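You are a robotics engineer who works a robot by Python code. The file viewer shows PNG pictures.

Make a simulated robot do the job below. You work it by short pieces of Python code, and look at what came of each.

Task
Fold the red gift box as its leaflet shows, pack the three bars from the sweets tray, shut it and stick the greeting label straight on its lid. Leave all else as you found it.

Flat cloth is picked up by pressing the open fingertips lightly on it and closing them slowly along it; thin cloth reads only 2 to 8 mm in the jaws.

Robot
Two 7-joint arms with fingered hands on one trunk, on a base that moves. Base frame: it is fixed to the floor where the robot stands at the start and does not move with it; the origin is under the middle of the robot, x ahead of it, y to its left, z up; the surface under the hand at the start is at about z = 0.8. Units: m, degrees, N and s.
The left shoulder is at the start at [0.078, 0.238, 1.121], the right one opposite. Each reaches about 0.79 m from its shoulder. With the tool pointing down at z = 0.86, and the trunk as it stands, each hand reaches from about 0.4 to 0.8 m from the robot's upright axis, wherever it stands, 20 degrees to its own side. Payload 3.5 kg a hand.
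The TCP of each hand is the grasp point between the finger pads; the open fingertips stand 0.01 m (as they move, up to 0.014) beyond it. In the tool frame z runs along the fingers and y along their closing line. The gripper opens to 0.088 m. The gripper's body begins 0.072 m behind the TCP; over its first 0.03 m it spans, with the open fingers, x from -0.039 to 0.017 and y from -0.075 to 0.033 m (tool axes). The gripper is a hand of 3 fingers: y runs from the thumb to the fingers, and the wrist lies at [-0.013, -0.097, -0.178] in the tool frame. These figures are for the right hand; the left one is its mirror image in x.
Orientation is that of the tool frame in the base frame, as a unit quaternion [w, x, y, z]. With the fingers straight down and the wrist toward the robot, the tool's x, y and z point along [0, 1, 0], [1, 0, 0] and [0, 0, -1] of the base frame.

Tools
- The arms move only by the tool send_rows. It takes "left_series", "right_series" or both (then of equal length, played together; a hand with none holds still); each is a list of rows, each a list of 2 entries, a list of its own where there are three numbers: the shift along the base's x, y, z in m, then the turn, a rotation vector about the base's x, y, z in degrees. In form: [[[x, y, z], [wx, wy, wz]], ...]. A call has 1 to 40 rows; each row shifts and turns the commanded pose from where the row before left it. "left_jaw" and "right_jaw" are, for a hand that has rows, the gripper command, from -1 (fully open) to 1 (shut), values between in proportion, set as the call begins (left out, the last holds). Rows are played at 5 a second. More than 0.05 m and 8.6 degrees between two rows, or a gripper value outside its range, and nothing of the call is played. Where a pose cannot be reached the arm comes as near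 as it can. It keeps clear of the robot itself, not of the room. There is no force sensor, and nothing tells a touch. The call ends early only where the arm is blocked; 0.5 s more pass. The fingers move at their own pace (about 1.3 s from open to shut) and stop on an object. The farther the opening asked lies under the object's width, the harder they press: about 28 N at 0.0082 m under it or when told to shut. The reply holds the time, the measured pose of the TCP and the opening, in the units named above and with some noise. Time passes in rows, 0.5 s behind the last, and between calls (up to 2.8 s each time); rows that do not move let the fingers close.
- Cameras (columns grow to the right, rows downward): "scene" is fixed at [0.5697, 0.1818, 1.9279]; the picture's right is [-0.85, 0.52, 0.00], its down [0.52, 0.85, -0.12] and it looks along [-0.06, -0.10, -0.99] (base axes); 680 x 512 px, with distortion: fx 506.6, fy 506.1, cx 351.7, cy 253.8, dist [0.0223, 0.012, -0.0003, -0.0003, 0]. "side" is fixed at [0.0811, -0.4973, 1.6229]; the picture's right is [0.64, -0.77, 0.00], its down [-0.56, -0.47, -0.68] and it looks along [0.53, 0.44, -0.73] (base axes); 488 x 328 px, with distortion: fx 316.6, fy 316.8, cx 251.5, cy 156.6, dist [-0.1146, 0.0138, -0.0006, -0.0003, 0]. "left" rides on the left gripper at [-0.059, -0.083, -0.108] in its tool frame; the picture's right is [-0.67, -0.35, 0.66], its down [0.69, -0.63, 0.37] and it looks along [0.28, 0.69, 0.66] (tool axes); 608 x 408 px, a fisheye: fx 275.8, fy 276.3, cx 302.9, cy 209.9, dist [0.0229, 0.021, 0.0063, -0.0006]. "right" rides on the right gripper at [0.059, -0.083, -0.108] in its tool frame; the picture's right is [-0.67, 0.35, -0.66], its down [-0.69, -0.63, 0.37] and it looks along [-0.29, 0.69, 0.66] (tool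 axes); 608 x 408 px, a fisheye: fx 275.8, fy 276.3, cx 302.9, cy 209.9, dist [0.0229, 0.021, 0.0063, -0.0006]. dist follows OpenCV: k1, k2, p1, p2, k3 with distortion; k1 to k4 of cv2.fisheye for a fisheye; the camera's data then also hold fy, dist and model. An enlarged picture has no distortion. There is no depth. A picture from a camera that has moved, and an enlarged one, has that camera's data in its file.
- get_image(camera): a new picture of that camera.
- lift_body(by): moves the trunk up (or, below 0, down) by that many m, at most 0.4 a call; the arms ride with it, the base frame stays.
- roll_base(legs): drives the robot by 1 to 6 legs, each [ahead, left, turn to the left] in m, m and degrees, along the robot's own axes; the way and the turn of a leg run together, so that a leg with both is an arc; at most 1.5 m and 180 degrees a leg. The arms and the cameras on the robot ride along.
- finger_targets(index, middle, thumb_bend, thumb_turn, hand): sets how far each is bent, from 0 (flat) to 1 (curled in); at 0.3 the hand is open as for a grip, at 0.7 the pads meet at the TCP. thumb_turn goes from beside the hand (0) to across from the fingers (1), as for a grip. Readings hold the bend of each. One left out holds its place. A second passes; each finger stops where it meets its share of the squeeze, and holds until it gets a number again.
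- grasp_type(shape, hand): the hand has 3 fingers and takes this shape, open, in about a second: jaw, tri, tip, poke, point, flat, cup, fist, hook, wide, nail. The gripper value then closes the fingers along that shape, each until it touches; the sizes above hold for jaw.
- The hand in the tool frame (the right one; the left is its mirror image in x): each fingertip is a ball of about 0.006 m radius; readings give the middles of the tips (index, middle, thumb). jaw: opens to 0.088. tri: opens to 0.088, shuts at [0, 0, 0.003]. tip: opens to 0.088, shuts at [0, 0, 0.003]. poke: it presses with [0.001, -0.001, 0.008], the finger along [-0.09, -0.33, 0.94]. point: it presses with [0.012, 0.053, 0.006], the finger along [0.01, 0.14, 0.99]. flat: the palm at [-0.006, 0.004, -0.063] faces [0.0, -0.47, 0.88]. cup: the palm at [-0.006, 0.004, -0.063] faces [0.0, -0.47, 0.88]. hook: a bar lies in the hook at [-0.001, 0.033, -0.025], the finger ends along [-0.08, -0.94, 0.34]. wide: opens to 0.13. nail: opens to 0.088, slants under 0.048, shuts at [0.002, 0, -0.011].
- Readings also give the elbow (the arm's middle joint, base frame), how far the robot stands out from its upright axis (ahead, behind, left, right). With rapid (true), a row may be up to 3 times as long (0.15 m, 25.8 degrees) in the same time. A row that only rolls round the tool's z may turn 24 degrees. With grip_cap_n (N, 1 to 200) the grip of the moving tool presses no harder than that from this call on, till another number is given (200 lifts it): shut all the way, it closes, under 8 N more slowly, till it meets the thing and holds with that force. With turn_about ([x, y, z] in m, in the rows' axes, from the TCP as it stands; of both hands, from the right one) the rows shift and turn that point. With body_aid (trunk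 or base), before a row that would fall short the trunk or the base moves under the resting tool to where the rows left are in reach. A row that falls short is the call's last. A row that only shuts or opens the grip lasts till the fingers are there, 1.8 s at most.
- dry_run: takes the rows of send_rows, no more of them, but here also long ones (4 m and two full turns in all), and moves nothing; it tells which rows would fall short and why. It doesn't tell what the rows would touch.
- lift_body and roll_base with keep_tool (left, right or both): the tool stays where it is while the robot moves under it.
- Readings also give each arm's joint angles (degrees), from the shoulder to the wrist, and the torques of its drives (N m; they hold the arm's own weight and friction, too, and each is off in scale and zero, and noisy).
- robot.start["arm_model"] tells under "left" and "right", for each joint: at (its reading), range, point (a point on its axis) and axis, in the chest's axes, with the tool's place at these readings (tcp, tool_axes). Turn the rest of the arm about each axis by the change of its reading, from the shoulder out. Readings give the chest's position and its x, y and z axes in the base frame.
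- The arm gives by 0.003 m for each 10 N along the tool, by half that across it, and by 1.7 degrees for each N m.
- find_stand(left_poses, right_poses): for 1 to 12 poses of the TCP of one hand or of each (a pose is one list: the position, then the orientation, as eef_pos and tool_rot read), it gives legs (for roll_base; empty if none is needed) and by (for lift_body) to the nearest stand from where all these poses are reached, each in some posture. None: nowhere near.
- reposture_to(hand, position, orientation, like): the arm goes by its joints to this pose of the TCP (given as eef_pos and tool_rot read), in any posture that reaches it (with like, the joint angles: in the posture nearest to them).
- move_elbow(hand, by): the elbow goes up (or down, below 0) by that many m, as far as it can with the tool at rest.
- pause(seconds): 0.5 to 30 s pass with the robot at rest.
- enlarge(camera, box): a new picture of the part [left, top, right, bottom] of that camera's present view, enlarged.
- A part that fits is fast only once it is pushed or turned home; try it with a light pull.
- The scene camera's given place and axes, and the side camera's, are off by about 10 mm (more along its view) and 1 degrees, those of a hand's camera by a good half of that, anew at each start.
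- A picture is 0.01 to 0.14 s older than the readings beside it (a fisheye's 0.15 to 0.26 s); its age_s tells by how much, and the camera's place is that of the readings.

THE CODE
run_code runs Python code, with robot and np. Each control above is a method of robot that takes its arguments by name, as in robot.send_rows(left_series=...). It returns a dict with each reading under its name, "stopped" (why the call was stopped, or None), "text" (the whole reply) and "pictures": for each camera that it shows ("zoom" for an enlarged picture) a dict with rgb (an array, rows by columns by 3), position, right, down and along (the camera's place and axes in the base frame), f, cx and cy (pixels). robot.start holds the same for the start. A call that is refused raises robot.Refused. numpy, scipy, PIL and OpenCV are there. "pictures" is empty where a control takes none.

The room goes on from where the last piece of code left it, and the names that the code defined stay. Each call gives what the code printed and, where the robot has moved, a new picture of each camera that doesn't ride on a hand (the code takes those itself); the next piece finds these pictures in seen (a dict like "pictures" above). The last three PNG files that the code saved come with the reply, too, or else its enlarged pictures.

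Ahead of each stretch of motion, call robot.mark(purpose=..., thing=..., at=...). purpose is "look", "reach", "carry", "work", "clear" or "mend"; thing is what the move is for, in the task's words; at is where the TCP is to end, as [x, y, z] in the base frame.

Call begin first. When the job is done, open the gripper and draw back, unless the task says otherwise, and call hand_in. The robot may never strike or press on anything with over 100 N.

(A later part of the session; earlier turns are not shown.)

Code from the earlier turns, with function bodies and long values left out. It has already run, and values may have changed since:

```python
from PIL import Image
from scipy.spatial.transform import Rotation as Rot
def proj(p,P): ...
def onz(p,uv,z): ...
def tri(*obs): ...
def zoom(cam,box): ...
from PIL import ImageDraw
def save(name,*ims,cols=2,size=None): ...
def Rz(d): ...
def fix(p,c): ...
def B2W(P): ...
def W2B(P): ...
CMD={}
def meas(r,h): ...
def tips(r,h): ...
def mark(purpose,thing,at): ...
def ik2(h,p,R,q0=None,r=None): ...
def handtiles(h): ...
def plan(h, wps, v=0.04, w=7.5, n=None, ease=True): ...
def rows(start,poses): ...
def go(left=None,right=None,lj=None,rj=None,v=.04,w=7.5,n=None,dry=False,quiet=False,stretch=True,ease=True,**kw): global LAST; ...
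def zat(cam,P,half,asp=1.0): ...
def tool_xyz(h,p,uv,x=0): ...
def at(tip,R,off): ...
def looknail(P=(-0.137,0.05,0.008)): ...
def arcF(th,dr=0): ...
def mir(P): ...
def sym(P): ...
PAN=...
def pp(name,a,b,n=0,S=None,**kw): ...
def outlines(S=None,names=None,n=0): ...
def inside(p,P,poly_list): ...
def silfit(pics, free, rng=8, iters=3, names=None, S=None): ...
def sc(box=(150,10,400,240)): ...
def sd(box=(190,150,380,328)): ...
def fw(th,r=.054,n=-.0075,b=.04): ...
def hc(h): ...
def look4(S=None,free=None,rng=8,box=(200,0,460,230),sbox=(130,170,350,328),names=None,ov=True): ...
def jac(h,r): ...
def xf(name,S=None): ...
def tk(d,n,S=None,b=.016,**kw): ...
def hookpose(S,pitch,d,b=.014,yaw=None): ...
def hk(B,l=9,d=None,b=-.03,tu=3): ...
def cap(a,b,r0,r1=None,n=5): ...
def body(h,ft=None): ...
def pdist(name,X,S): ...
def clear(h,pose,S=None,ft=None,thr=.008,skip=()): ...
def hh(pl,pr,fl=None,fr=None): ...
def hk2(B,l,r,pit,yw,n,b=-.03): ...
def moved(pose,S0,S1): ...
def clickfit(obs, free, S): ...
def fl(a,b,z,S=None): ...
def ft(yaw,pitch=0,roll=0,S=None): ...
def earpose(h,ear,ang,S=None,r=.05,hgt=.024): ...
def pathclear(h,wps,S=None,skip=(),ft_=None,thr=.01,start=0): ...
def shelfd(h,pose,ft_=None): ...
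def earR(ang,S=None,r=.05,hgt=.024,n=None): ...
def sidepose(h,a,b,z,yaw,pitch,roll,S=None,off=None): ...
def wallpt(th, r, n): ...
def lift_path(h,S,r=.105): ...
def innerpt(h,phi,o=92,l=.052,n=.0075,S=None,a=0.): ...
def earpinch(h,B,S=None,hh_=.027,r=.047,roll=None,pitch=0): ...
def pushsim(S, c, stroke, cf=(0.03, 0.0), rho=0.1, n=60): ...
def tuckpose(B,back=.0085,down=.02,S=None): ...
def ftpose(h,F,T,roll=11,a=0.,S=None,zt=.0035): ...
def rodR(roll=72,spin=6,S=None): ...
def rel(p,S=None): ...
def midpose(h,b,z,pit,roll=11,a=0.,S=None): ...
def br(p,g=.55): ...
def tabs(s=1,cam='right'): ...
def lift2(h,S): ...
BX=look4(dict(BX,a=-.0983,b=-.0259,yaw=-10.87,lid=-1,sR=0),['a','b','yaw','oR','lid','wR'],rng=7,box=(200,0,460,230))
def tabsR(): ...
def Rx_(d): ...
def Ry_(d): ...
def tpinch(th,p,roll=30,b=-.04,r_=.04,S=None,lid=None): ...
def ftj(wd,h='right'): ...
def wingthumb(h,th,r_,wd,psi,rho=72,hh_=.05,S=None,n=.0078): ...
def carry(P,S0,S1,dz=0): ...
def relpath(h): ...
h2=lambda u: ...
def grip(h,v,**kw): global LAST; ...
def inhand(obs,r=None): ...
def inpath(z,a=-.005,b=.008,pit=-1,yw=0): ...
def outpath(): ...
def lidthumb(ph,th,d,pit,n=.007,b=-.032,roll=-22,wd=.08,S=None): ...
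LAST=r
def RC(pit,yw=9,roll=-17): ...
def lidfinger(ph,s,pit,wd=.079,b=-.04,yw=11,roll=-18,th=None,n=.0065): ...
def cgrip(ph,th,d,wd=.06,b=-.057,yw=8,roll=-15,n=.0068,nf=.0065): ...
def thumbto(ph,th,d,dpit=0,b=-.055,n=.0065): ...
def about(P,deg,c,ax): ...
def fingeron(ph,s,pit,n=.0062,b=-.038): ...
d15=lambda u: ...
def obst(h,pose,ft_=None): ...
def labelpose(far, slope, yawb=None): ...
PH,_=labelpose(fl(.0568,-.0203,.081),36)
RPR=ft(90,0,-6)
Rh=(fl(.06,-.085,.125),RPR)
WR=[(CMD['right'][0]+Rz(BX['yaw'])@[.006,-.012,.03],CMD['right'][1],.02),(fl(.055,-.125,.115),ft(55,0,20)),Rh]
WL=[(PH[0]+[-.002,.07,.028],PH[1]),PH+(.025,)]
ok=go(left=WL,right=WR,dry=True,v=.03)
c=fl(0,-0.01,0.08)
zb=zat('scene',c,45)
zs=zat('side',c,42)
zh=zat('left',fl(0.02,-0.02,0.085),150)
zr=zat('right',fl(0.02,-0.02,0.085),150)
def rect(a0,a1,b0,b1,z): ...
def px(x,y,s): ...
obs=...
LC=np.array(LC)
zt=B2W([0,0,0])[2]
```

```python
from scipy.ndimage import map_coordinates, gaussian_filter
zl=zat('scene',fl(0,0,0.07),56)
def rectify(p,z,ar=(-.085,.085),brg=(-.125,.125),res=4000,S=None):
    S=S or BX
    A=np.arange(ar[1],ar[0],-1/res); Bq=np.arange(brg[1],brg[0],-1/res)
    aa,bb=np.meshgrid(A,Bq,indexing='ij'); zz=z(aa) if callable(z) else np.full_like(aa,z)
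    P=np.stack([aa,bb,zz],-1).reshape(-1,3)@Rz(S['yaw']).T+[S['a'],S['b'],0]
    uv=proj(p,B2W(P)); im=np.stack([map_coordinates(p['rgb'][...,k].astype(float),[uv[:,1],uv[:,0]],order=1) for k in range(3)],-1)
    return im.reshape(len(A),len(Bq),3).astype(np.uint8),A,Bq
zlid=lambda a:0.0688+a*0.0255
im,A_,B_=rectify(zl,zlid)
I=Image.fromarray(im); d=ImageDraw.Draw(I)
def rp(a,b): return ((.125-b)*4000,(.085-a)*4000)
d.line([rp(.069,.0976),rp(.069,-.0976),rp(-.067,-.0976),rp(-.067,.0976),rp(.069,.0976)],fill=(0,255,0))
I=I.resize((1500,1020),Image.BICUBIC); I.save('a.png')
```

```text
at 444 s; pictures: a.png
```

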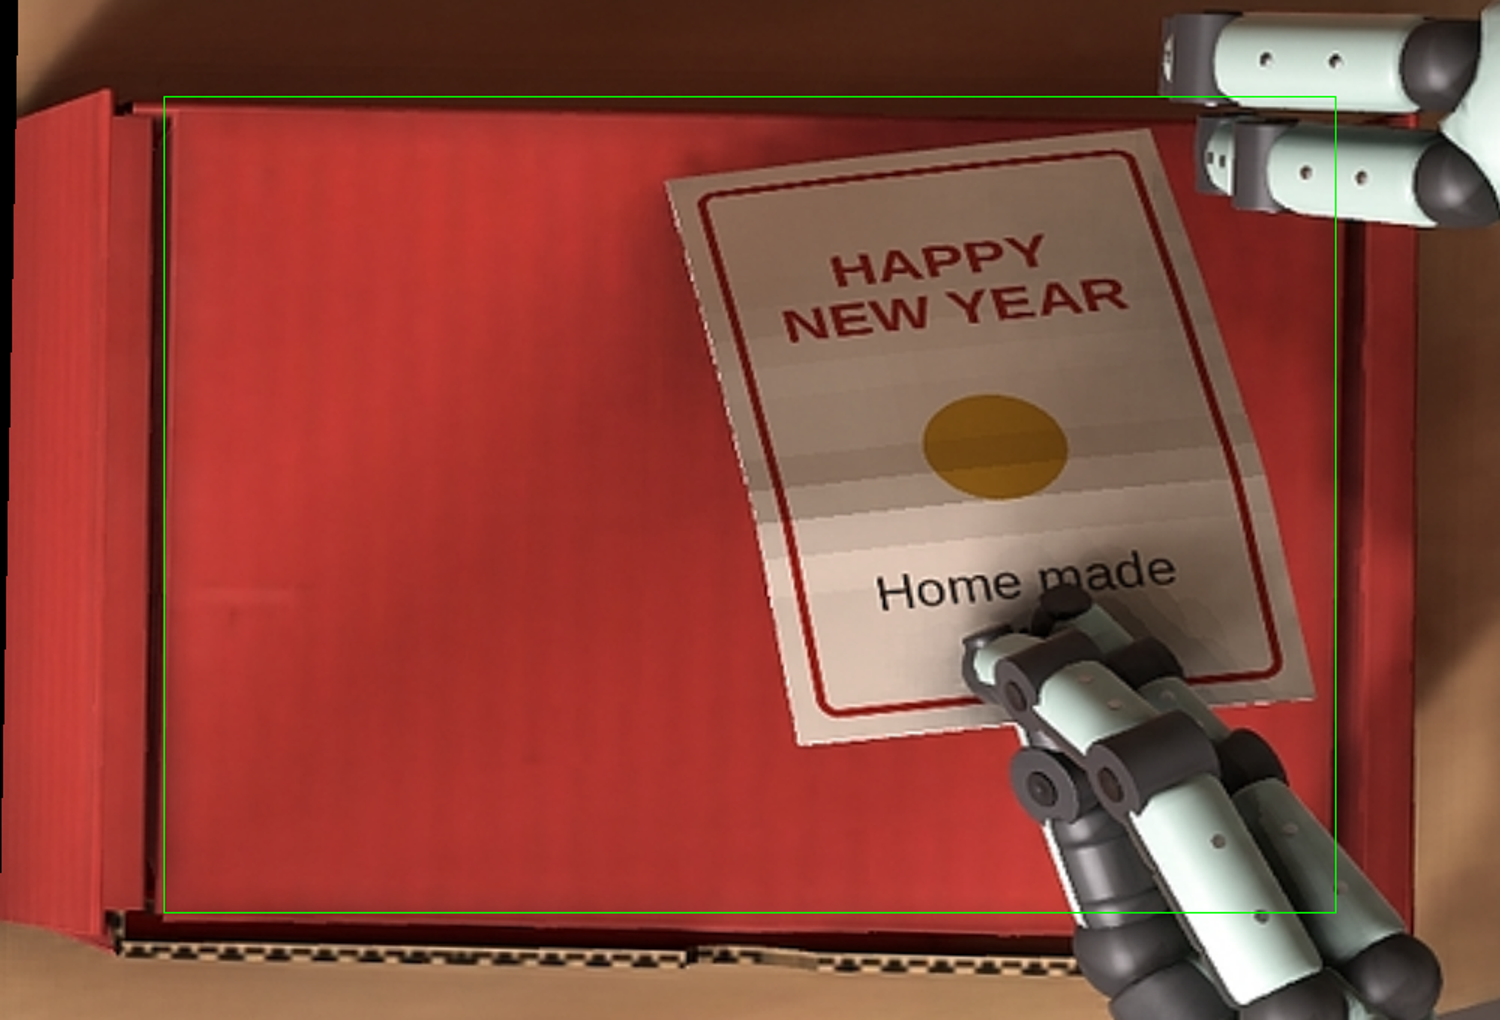

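```python
d=Rz(BX['yaw'])@np.array([-0.0027,-0.0003,0]); BX['a']+=d[0]; BX['b']+=d[1]; BX['yaw']=-15.95
p,R=meas(LAST,'left'); LT=(LC-p)@R; print(LT.round(4))
for sl in (34,36,38):
    P,s=labelpose(fl(0.0568,-0.0203,0.0755),sl); print(sl,s,rel(P[0]).round(4),np.degrees(np.arccos(-P[1][2,2])),(Rz(-BX['yaw'])@P[1]).round(3))
print([rel(c).round(4) for c in LC])
```

```text
[[-0.0306  0.0057 -0.0206]
 [-0.0711 -0.0234  0.0801]
 [-0.0015 -0.0368  0.1049]
 [ 0.0379 -0.0083  0.0038]]
34 36.27660798619726 [-0.0292 -0.0226  0.133 ] 77.29297029856254 [[-0.265  0.289  0.92 ]
 [ 0.928 -0.181  0.325]
 [ 0.261  0.94  -0.22 ]]
36 36.27660798619726 [-0.0271 -0.0226  0.1359] 75.40799669548835 [[-0.256  0.321  0.912]
 [ 0.928 -0.181  0.325]
 [ 0.27   0.929 -0.252]]
38 36.27660798619726 [-0.0249 -0.0226  0.1388] 73.5250717815152 [[-0.247  0.354  0.902]
 [ 0.928 -0.181  0.325]
 [ 0.278  0.918 -0.284]]
[array([-0.0273, -0.0556,  0.1513]), array([ 0.065 , -0.0572,  0.0873]), array([0.0576, 0.0163, 0.0737]), array([-0.035 ,  0.0167,  0.1371])]
at 444 s; pictures: none, as the robot has not moved
```

```python
P,s=labelpose(fl(0.0568,-0.0203,0.0755),35)
print(clear('left',P),obst('left',P),hh(P,CMD['right']))
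Pl=about(P,0,P[0],np.array([0,0,1.]))
for dz,dp in((0.04,10),(0.04,14)):
    Q=about(P,dp,P[0],Rz(BX['yaw'])@[0,1.,0]); Q=(fl(-0.043,-0.0226,0.10),Q[1]); print(dp,clear('left',Q),obst('left',Q))
if go(left=[P],dry=True,w=4):
    mark('carry','greeting label',P[0]); go(left=[P],w=4,v=.01)
def shots():
    global zb,zs,zh,zr
    c=fl(0,-0.015,0.08)
    zb=zat('scene',c,45); zs=zat('side',c,42); zh=zat('left',fl(0.02,-0.02,0.085),130); zr=zat('right',fl(0.02,-0.02,0.085),130)
    Image.fromarray(zb['rgb']).resize((1360,1026),Image.BICUBIC).save('a.png')
    Image.fromarray(br(zs,.8)).resize((976,654),Image.BICUBIC).save('b.png')
    save('c.png',zh,zr,size=1.6)
shots()
```

```text
{} (np.float64(0.061), 'f0-f0')
10 thumb-F:4 {}
14 thumb-F:7 {}
5 rows: every row is in reach
t 445.4 stopped None
  left p [-0.0914  0.0519  0.134 ] err mm [ 0.6  1.1 -0.5] deg [-0.3  0.1  0.1] w 0.0002 bend [0.7, 0.71, 0.69, 1.0] 
    tips [[-0.0884, 0.0445, 0.1334], [-0.0892, 0.0607, 0.1384], [-0.0913, 0.0535, 0.1286]] 
    q [14.2, 12.9, -50.2, 93.0, 59.9, 60.2, -102.3] tq [6.34, -2.2, 2.28, 4.79, -0.3, 0.02, 0.05] elbow [-0.47  0.3   0.12]
at 445 s; pictures: scene, side, a.png, b.png, c.png
```

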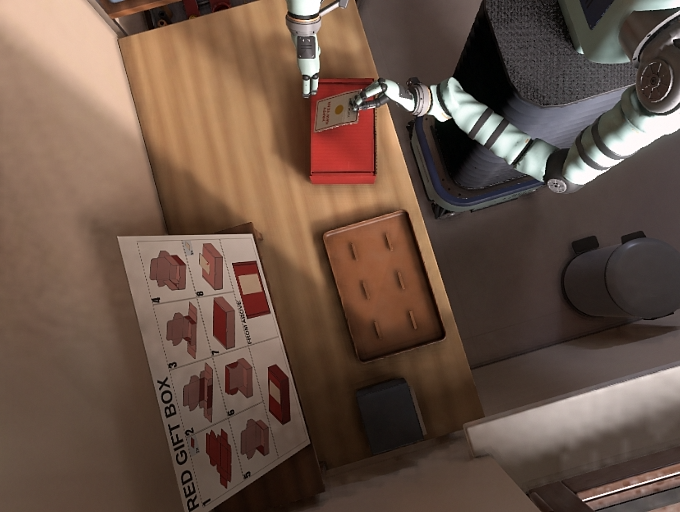

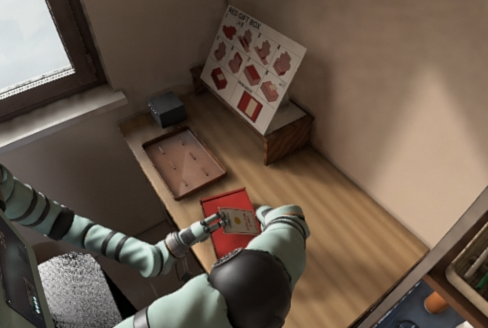

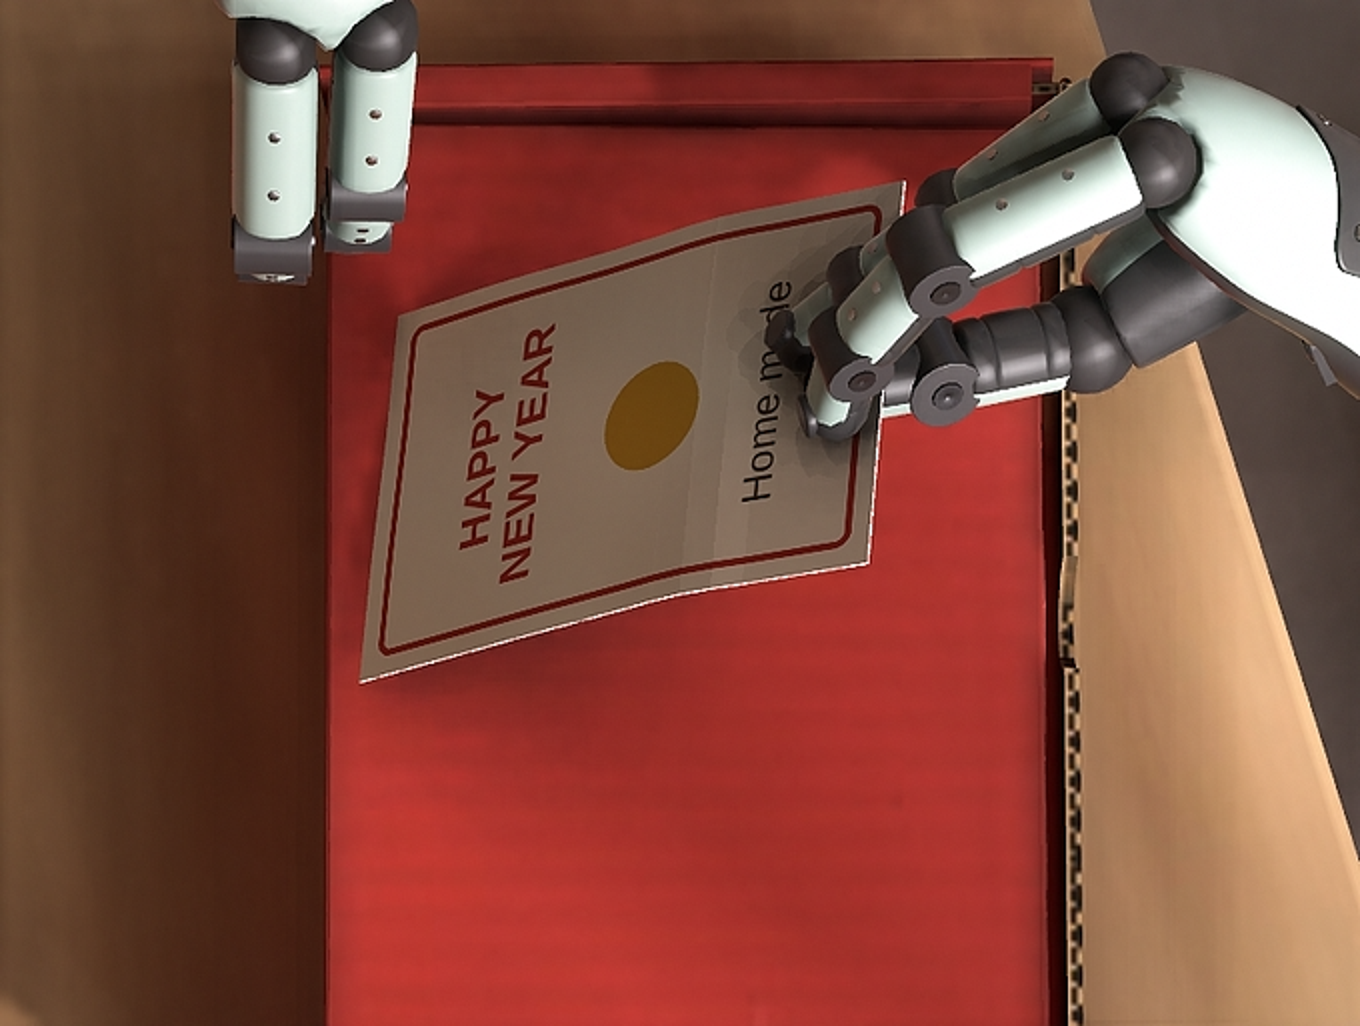

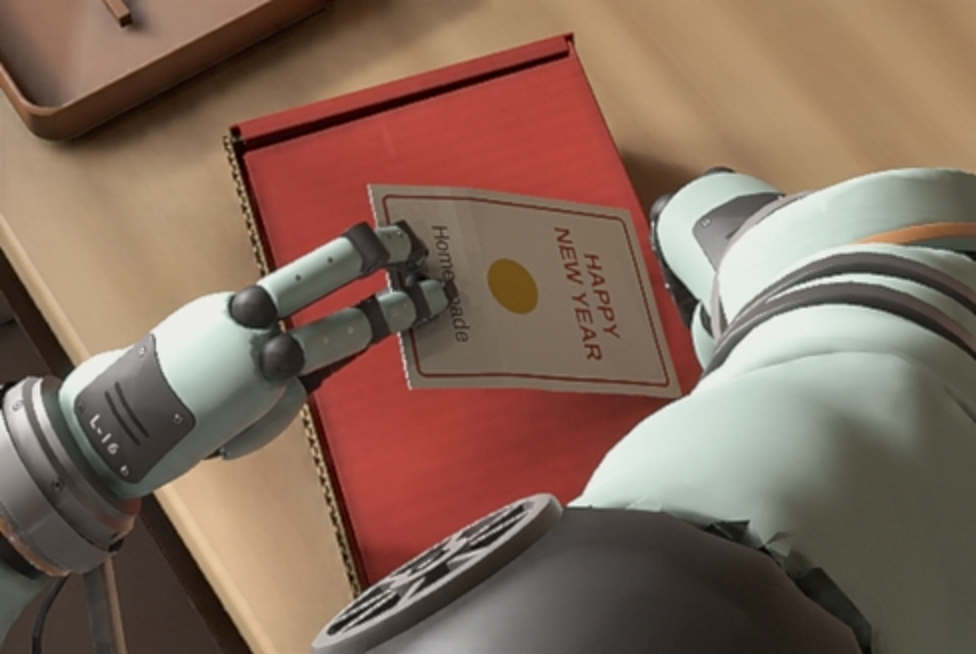

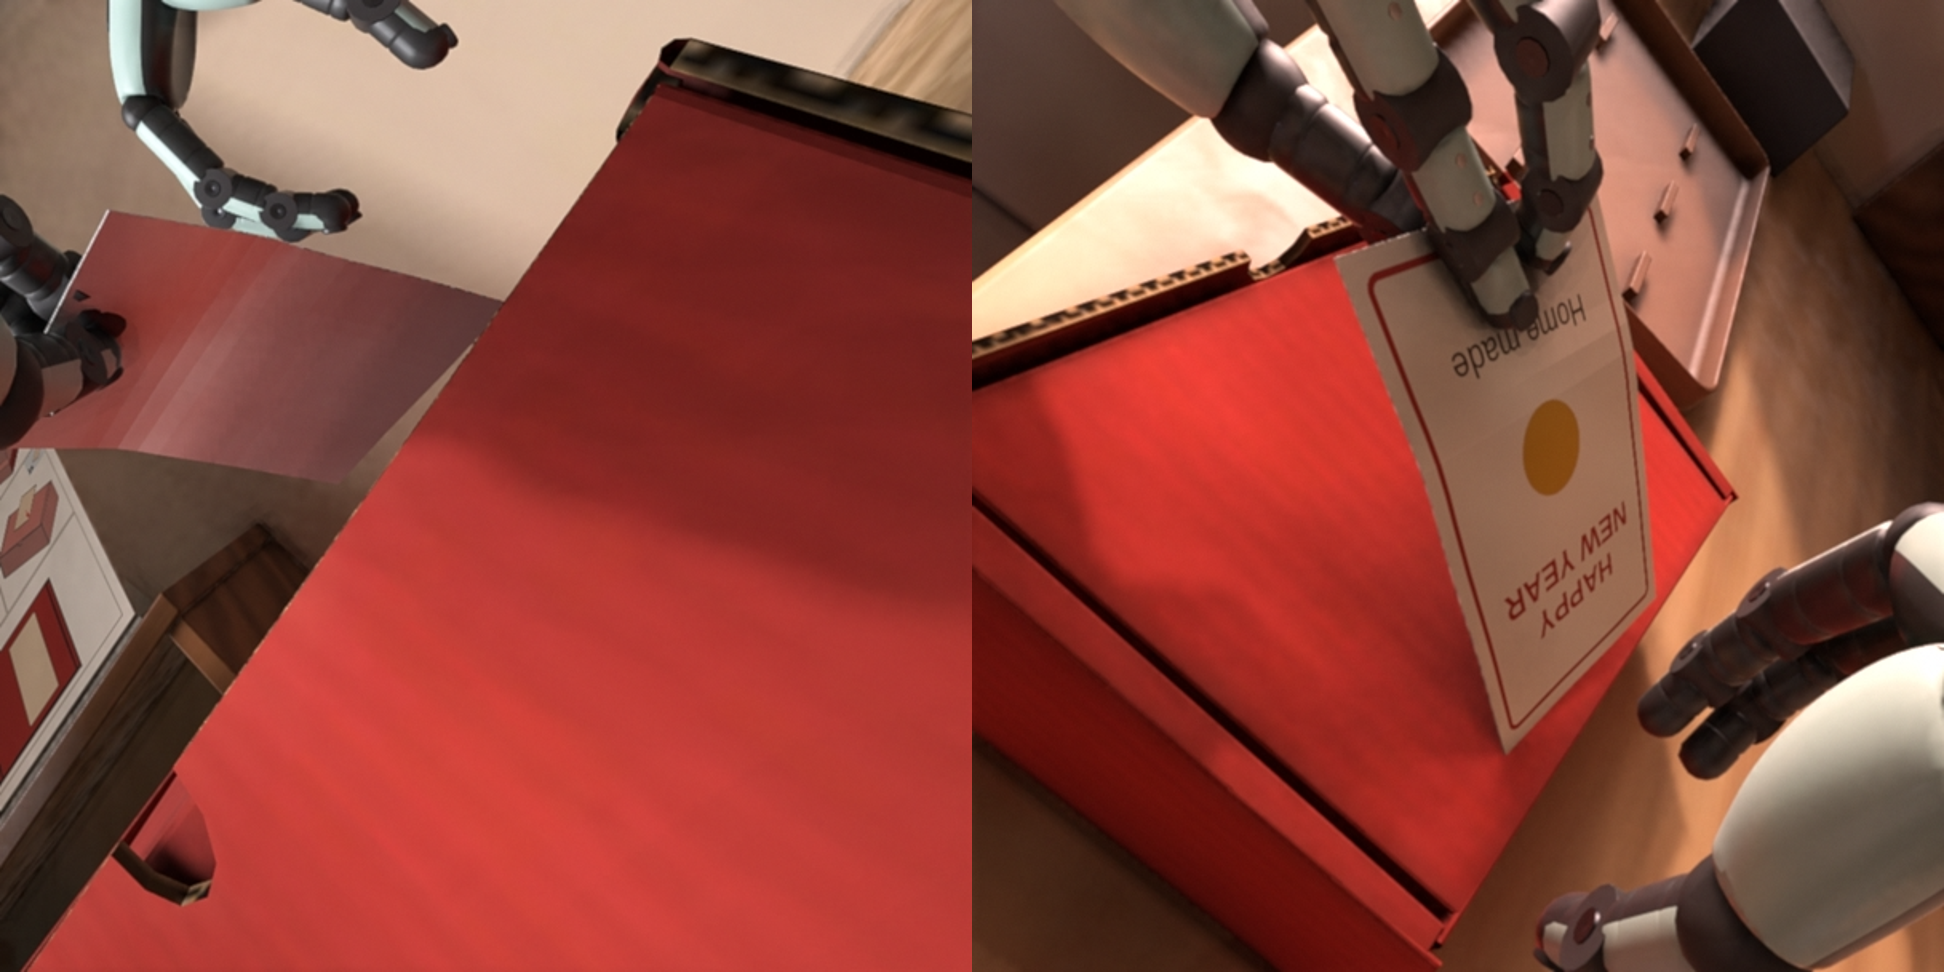

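```python
def lab(obs):
    LC=[]
    for k,o in obs.items():
        X,e=tri(*o); LC.append(W2B(X)); print(k,rel(W2B(X)).round(4),np.round(e,4))
    LC=np.array(LC)
    print('far width',np.linalg.norm(LC[2]-LC[1]),'near width',np.linalg.norm(LC[3]-LC[0]))
    for nm,i,j in(('far',1,2),('near',0,3)):
        e=rel(LC[j])-rel(LC[i]); print(nm,'yaw',np.degrees(np.arctan2(-e[0],e[1])),'tilt',np.degrees(np.arcsin(e[2]/np.linalg.norm(e))))
    p,R=meas(LAST,'left'); print(((LC-p)@R).round(4))
    return LC
LC=lab({'NR':[(zb,px(905,181,2)),(zs,px(409,388,2)),(zh,px(107,210,1.6)),(zr,px(1335-972,258,1.6))],
'FR':[(zb,px(398,317,2)),(zs,px(682,398,2)),(zr,px(1507-972,753,1.6))],
'FL':[(zb,px(360,683,2)),(zs,px(629,210,2)),(zh,px(341,485,1.6)),(zr,px(1655-972,600,1.6))],
'NL':[(zb,px(868,563,2)),(zs,px(369,184,2))]})
# has the label come to rest? a few pictures while standing
ims=[zat('scene',fl(0,-0.015,0.08),45) for i in range(2)]
print([float(np.abs(i['rgb'].astype(float)-zb['rgb']).mean()) for i in ims])
```

```text
NR [-0.041  -0.0575  0.1316] [0.0001 0.001  0.0005 0.0007]
FR [ 0.0551 -0.059   0.071 ] [0.0002 0.0009 0.001 ]
FL [0.0619 0.0159 0.0791] [0.0002 0.0008 0.0001 0.0007]
NL [-0.0332  0.0173  0.1409] [0.0006 0.0006]
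far width 0.07568671796490277 near width 0.07584754128713456
far yaw -5.1546884455801925 tilt 6.159695435006022
near yaw -6.012784747743962 tilt 7.077484061929581
[[-0.0308  0.     -0.0233]
 [-0.0731 -0.0269  0.0787]
 [-0.0031 -0.0304  0.1073]
 [ 0.0392 -0.002   0.006 ]]
[0.8018212743186943, 0.8005265068990559]
at 445 s; pictures: 1583_zoom.png, 1585_zoom.png
```

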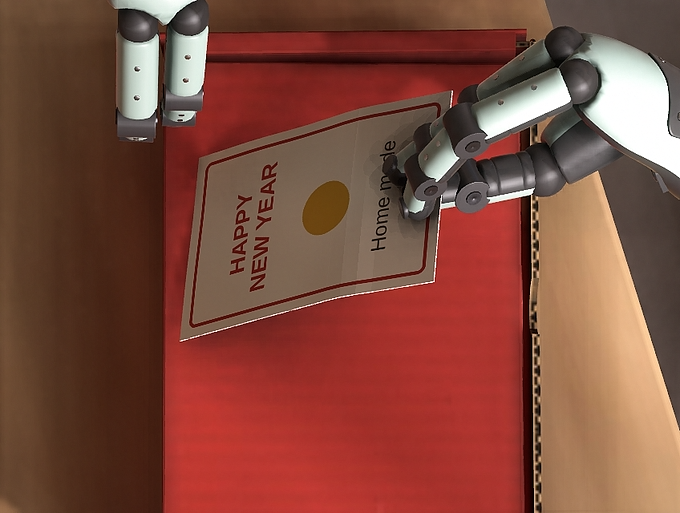

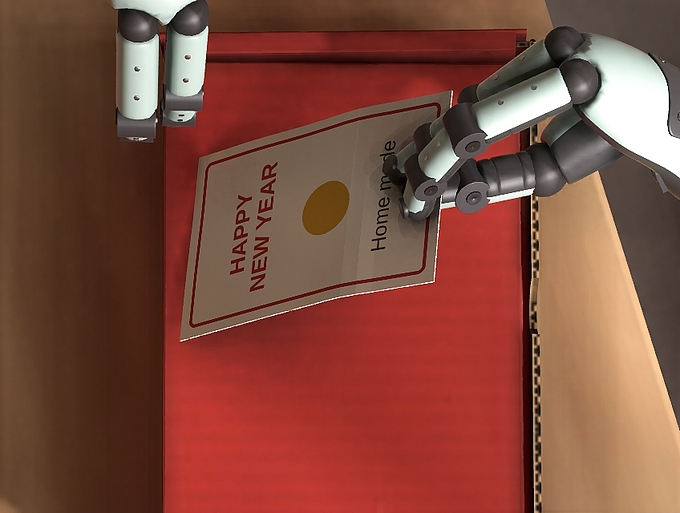

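```python
p,R=meas(LAST,'left'); LT=(LC-p)@R
P0,s=labelpose(fl(0.0568,-0.0203,0.0703),35); print(s,rel(P0[0]).round(4),np.degrees(np.arccos(-P0[1][2,2])),(Rz(-BX['yaw'])@P0[1]).round(3))
F=fl(0.0568,-0.0203,0.0703); axb=Rz(BX['yaw'])@np.array([0,1.,0]); r0=rel(P0[0]); Lc=np.hypot(0.0568-r0[0],r0[2]-0.0703); print(Lc)
def low(z,dp,da=0):
    a=0.0568-np.sqrt(Lc**2-(z-0.0703)**2)+da
    return (fl(a,r0[1],z),about(P0,dp,P0[0],axb)[1])
P1=low(0.122,2); P2=low(0.114,4,0.0003)
for P in (P0,P1,P2,low(.10,12,.002)): print(rel(P[0]).round(4),clear('left',P),obst('left',P))
if go(left=[P0,P1,P2],dry=True,w=3,v=.006):
    mark('carry','greeting label',P2[0]); go(left=[P0,P1,P2],w=3,v=.006)
shots()
```

```text
34.42091118970299 [-0.0291 -0.0228  0.1307] 73.5270679601628 [[-0.342  0.326  0.881]
 [ 0.924 -0.052  0.378]
 [ 0.169  0.944 -0.284]]
0.10503044744956198
[-0.0291 -0.0228  0.1307]  {}
[-0.0346 -0.0228  0.122 ]  {}
[-0.0384 -0.0228  0.114 ]  {}
[-0.0419 -0.0228  0.1   ] thumb-F:6 {}
7 rows: every row is in reach
t 447.3 stopped None
  left p [-0.1019  0.0525  0.1139] err mm [ 0.1 -0.9 -0.1] deg [ 0.2 -0.   0.4] w 0.0002 bend [0.71, 0.71, 0.69, 1.0] 
    tips [[-0.0988, 0.0438, 0.1104], [-0.0995, 0.0627, 0.1183], [-0.1023, 0.0538, 0.1079]] 
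    q [10.5, 8.2, -48.9, 92.8, 62.9, 63.2, -107.2] tq [5.61, -3.14, 1.57, 4.89, -0.38, 0.03, 0.05] elbow [-0.48  0.28  0.11]
at 447 s; pictures: scene, side, a.png, b.png, c.png
```

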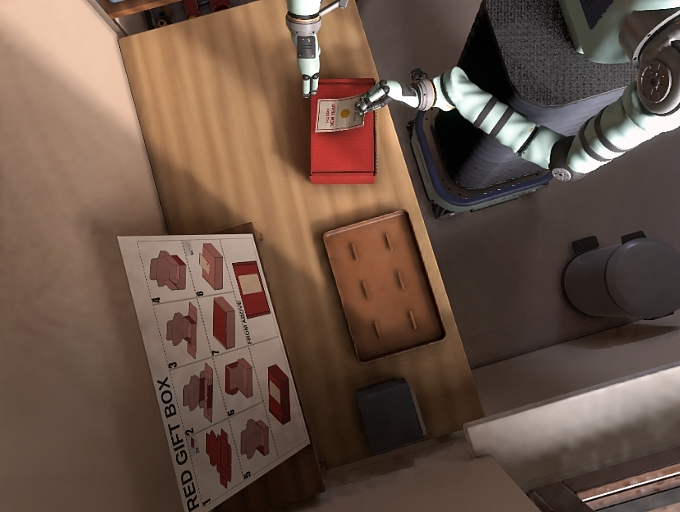

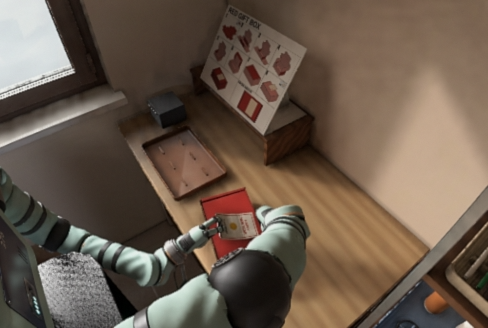

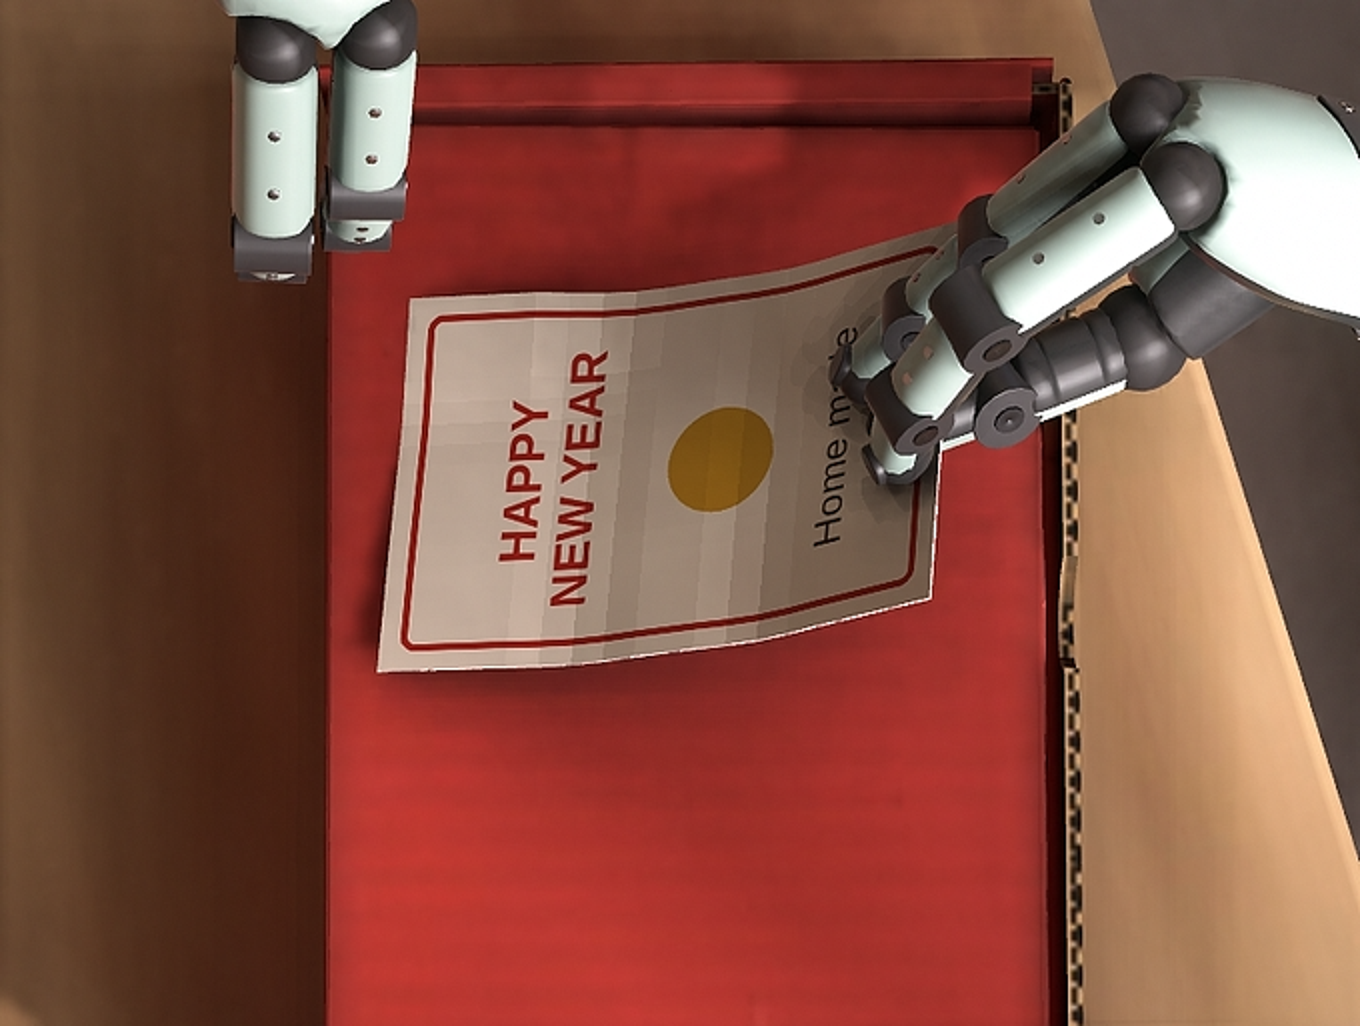

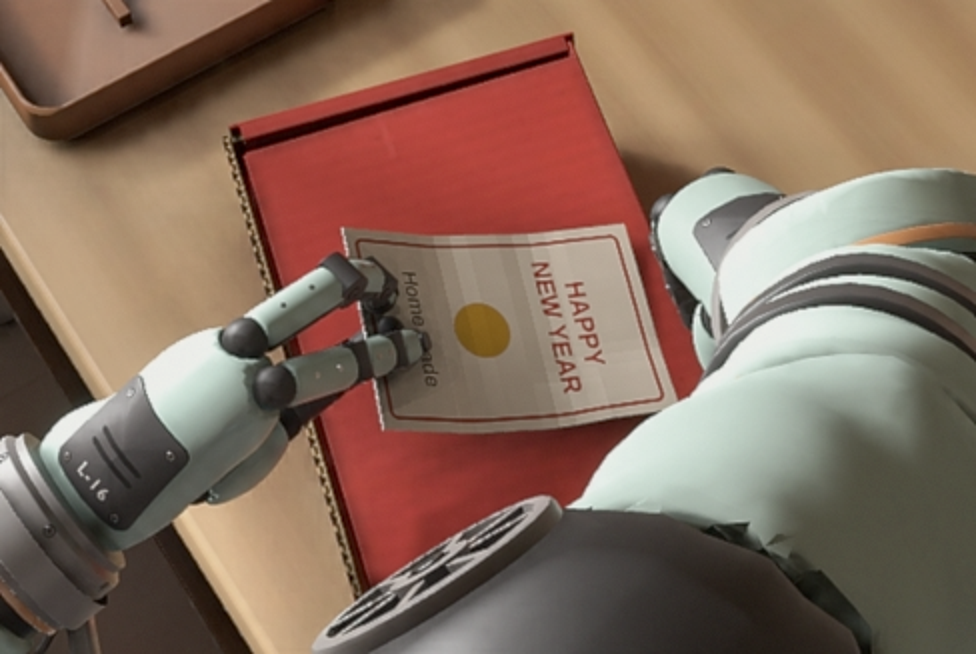

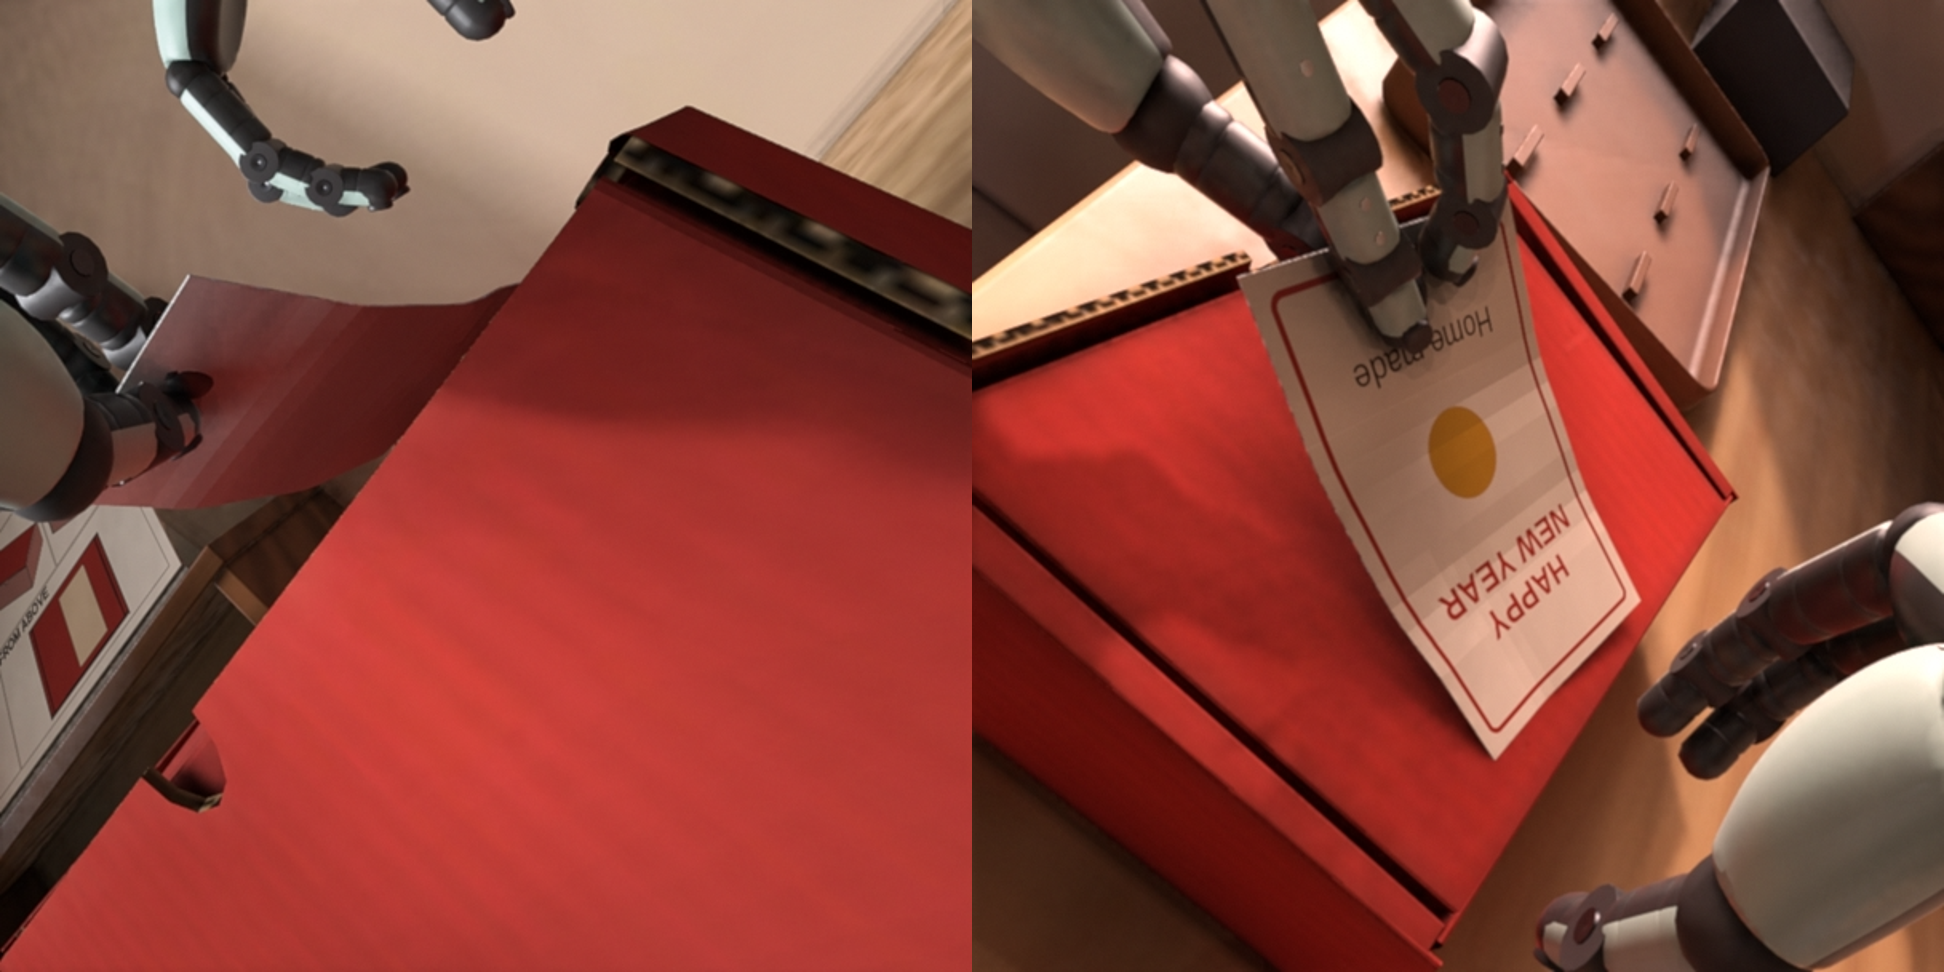

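```python
LC=lab({'NR':[(zs,px(383,430,2)),(zh,px(190,275,1.6)),(zr,px(1238-972,274,1.6))],
'FR':[(zb,px(410,298,2)),(zs,px(678,403,2)),(zr,px(1495-972,759,1.6))],
'FL':[(zb,px(377,672,2)),(zs,px(624,224,2)),(zr,px(1641-972,602,1.6))],
'NL':[(zb,px(932,599,2)),(zs,px(341,227,2))]})
# right edge profile seen from the scene and right cameras
print(rel(meas(LAST,'left')[0]),[rel(t).round(4) for t in tips(LAST,'left')])
zq=zat('right',fl(0.03,-0.045,0.075),60); save('a.png',br(zq,.8),size=1.6)
```

```text
NR [-0.0513 -0.0589  0.1123] [0.0006 0.0003 0.0007]
FR [ 0.053  -0.0622  0.072 ] [0.0002 0.0011 0.001 ]
FL [0.059  0.0128 0.0763] [0.0003 0.0004 0.0001]
NL [-0.0449  0.0167  0.1212] [0.0005 0.0005]
far width 0.07538963805972007 near width 0.07634241683415602
far yaw -4.613306647519266 tilt 3.260421356009806
near yaw -4.888518991653091 tilt 6.6403225203457605
[[-0.0284 -0.0048 -0.0244]
 [-0.0743 -0.0008  0.0776]
 [-0.0064  0.0016  0.1102]
 [ 0.0408  0.0019  0.0072]]
[-0.0381 -0.0236  0.1139] [array([-0.0326, -0.0311,  0.1104]), array([-0.0386, -0.0132,  0.1183]), array([-0.0388, -0.0225,  0.1079])]
at 447 s; pictures: a.png
```

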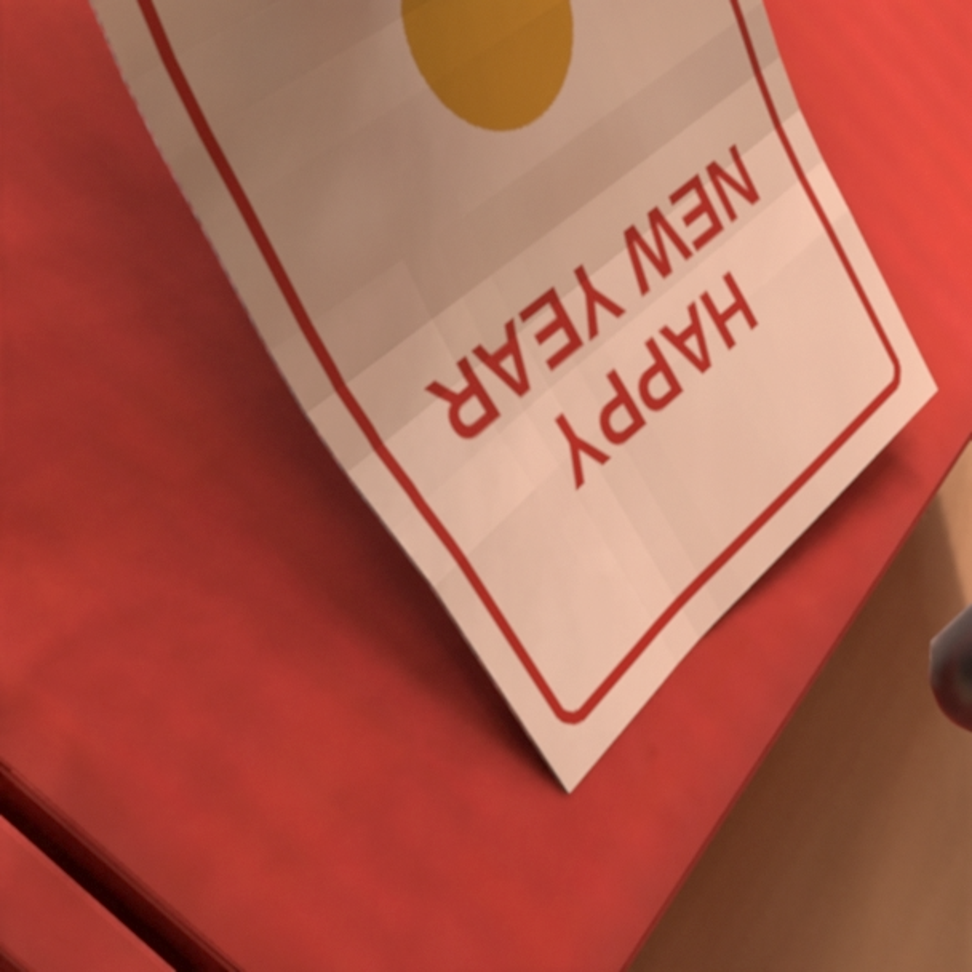

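```python
p,R=meas(LAST,'left'); LT=(LC-p)@R
def labelpose2(far,e,dslope=0):
    p,R=meas(LAST,'left'); C=LT@R.T+p; e=e/np.linalg.norm(e); m=(C[1]+C[2])/2; c=m-p; c-=e*(c@e); c/=np.linalg.norm(c)
    slope=np.degrees(np.arcsin(-c[2]))+dslope
    A=np.c_[c,e,np.cross(c,e)]; Bm=Rz(BX['yaw'])@Ry_(slope); Rr=Bm@A.T
    err=p-CMD['left'][0]; return (far-Rr@(m-p)-err,Rr@CMD['left'][1]),np.degrees(Rot.from_matrix(Rr).as_rotvec())@Rz(BX['yaw'])
e=(LC[3]-LC[0])+(LC[2]-LC[1])
P,rv=labelpose2(fl(0.0572,-0.0203,0.0735),e); print(rel(P[0]).round(4),rv.round(1),clear('left',P),obst('left',P))
if go(left=[P],dry=True,w=2.5,v=.006):
    mark('carry','greeting label',P[0]); go(left=[P],w=2.5,v=.006)
shots()
```

```text
[-0.0371 -0.0227  0.1137] [-5.   0.1  4.7]  {}
4 rows: every row is in reach
t 448.5 stopped None
  left p [-0.1005  0.0519  0.1128] err mm [ 0.2 -1.3 -0.9] deg [ 0.1 -0.4  0.2] w 0.0002 bend [0.71, 0.71, 0.69, 1.0] 
    tips [[-0.0965, 0.0448, 0.1117], [-0.0987, 0.0602, 0.1166], [-0.1011, 0.0526, 0.1068]] 
    q [9.9, 3.8, -47.4, 90.8, 61.3, 67.4, -107.3] tq [5.08, -3.99, 1.22, 5.27, -0.36, -0.14, 0.0] elbow [-0.49  0.26  0.11]
at 449 s; pictures: scene, side, a.png, b.png, c.png
```

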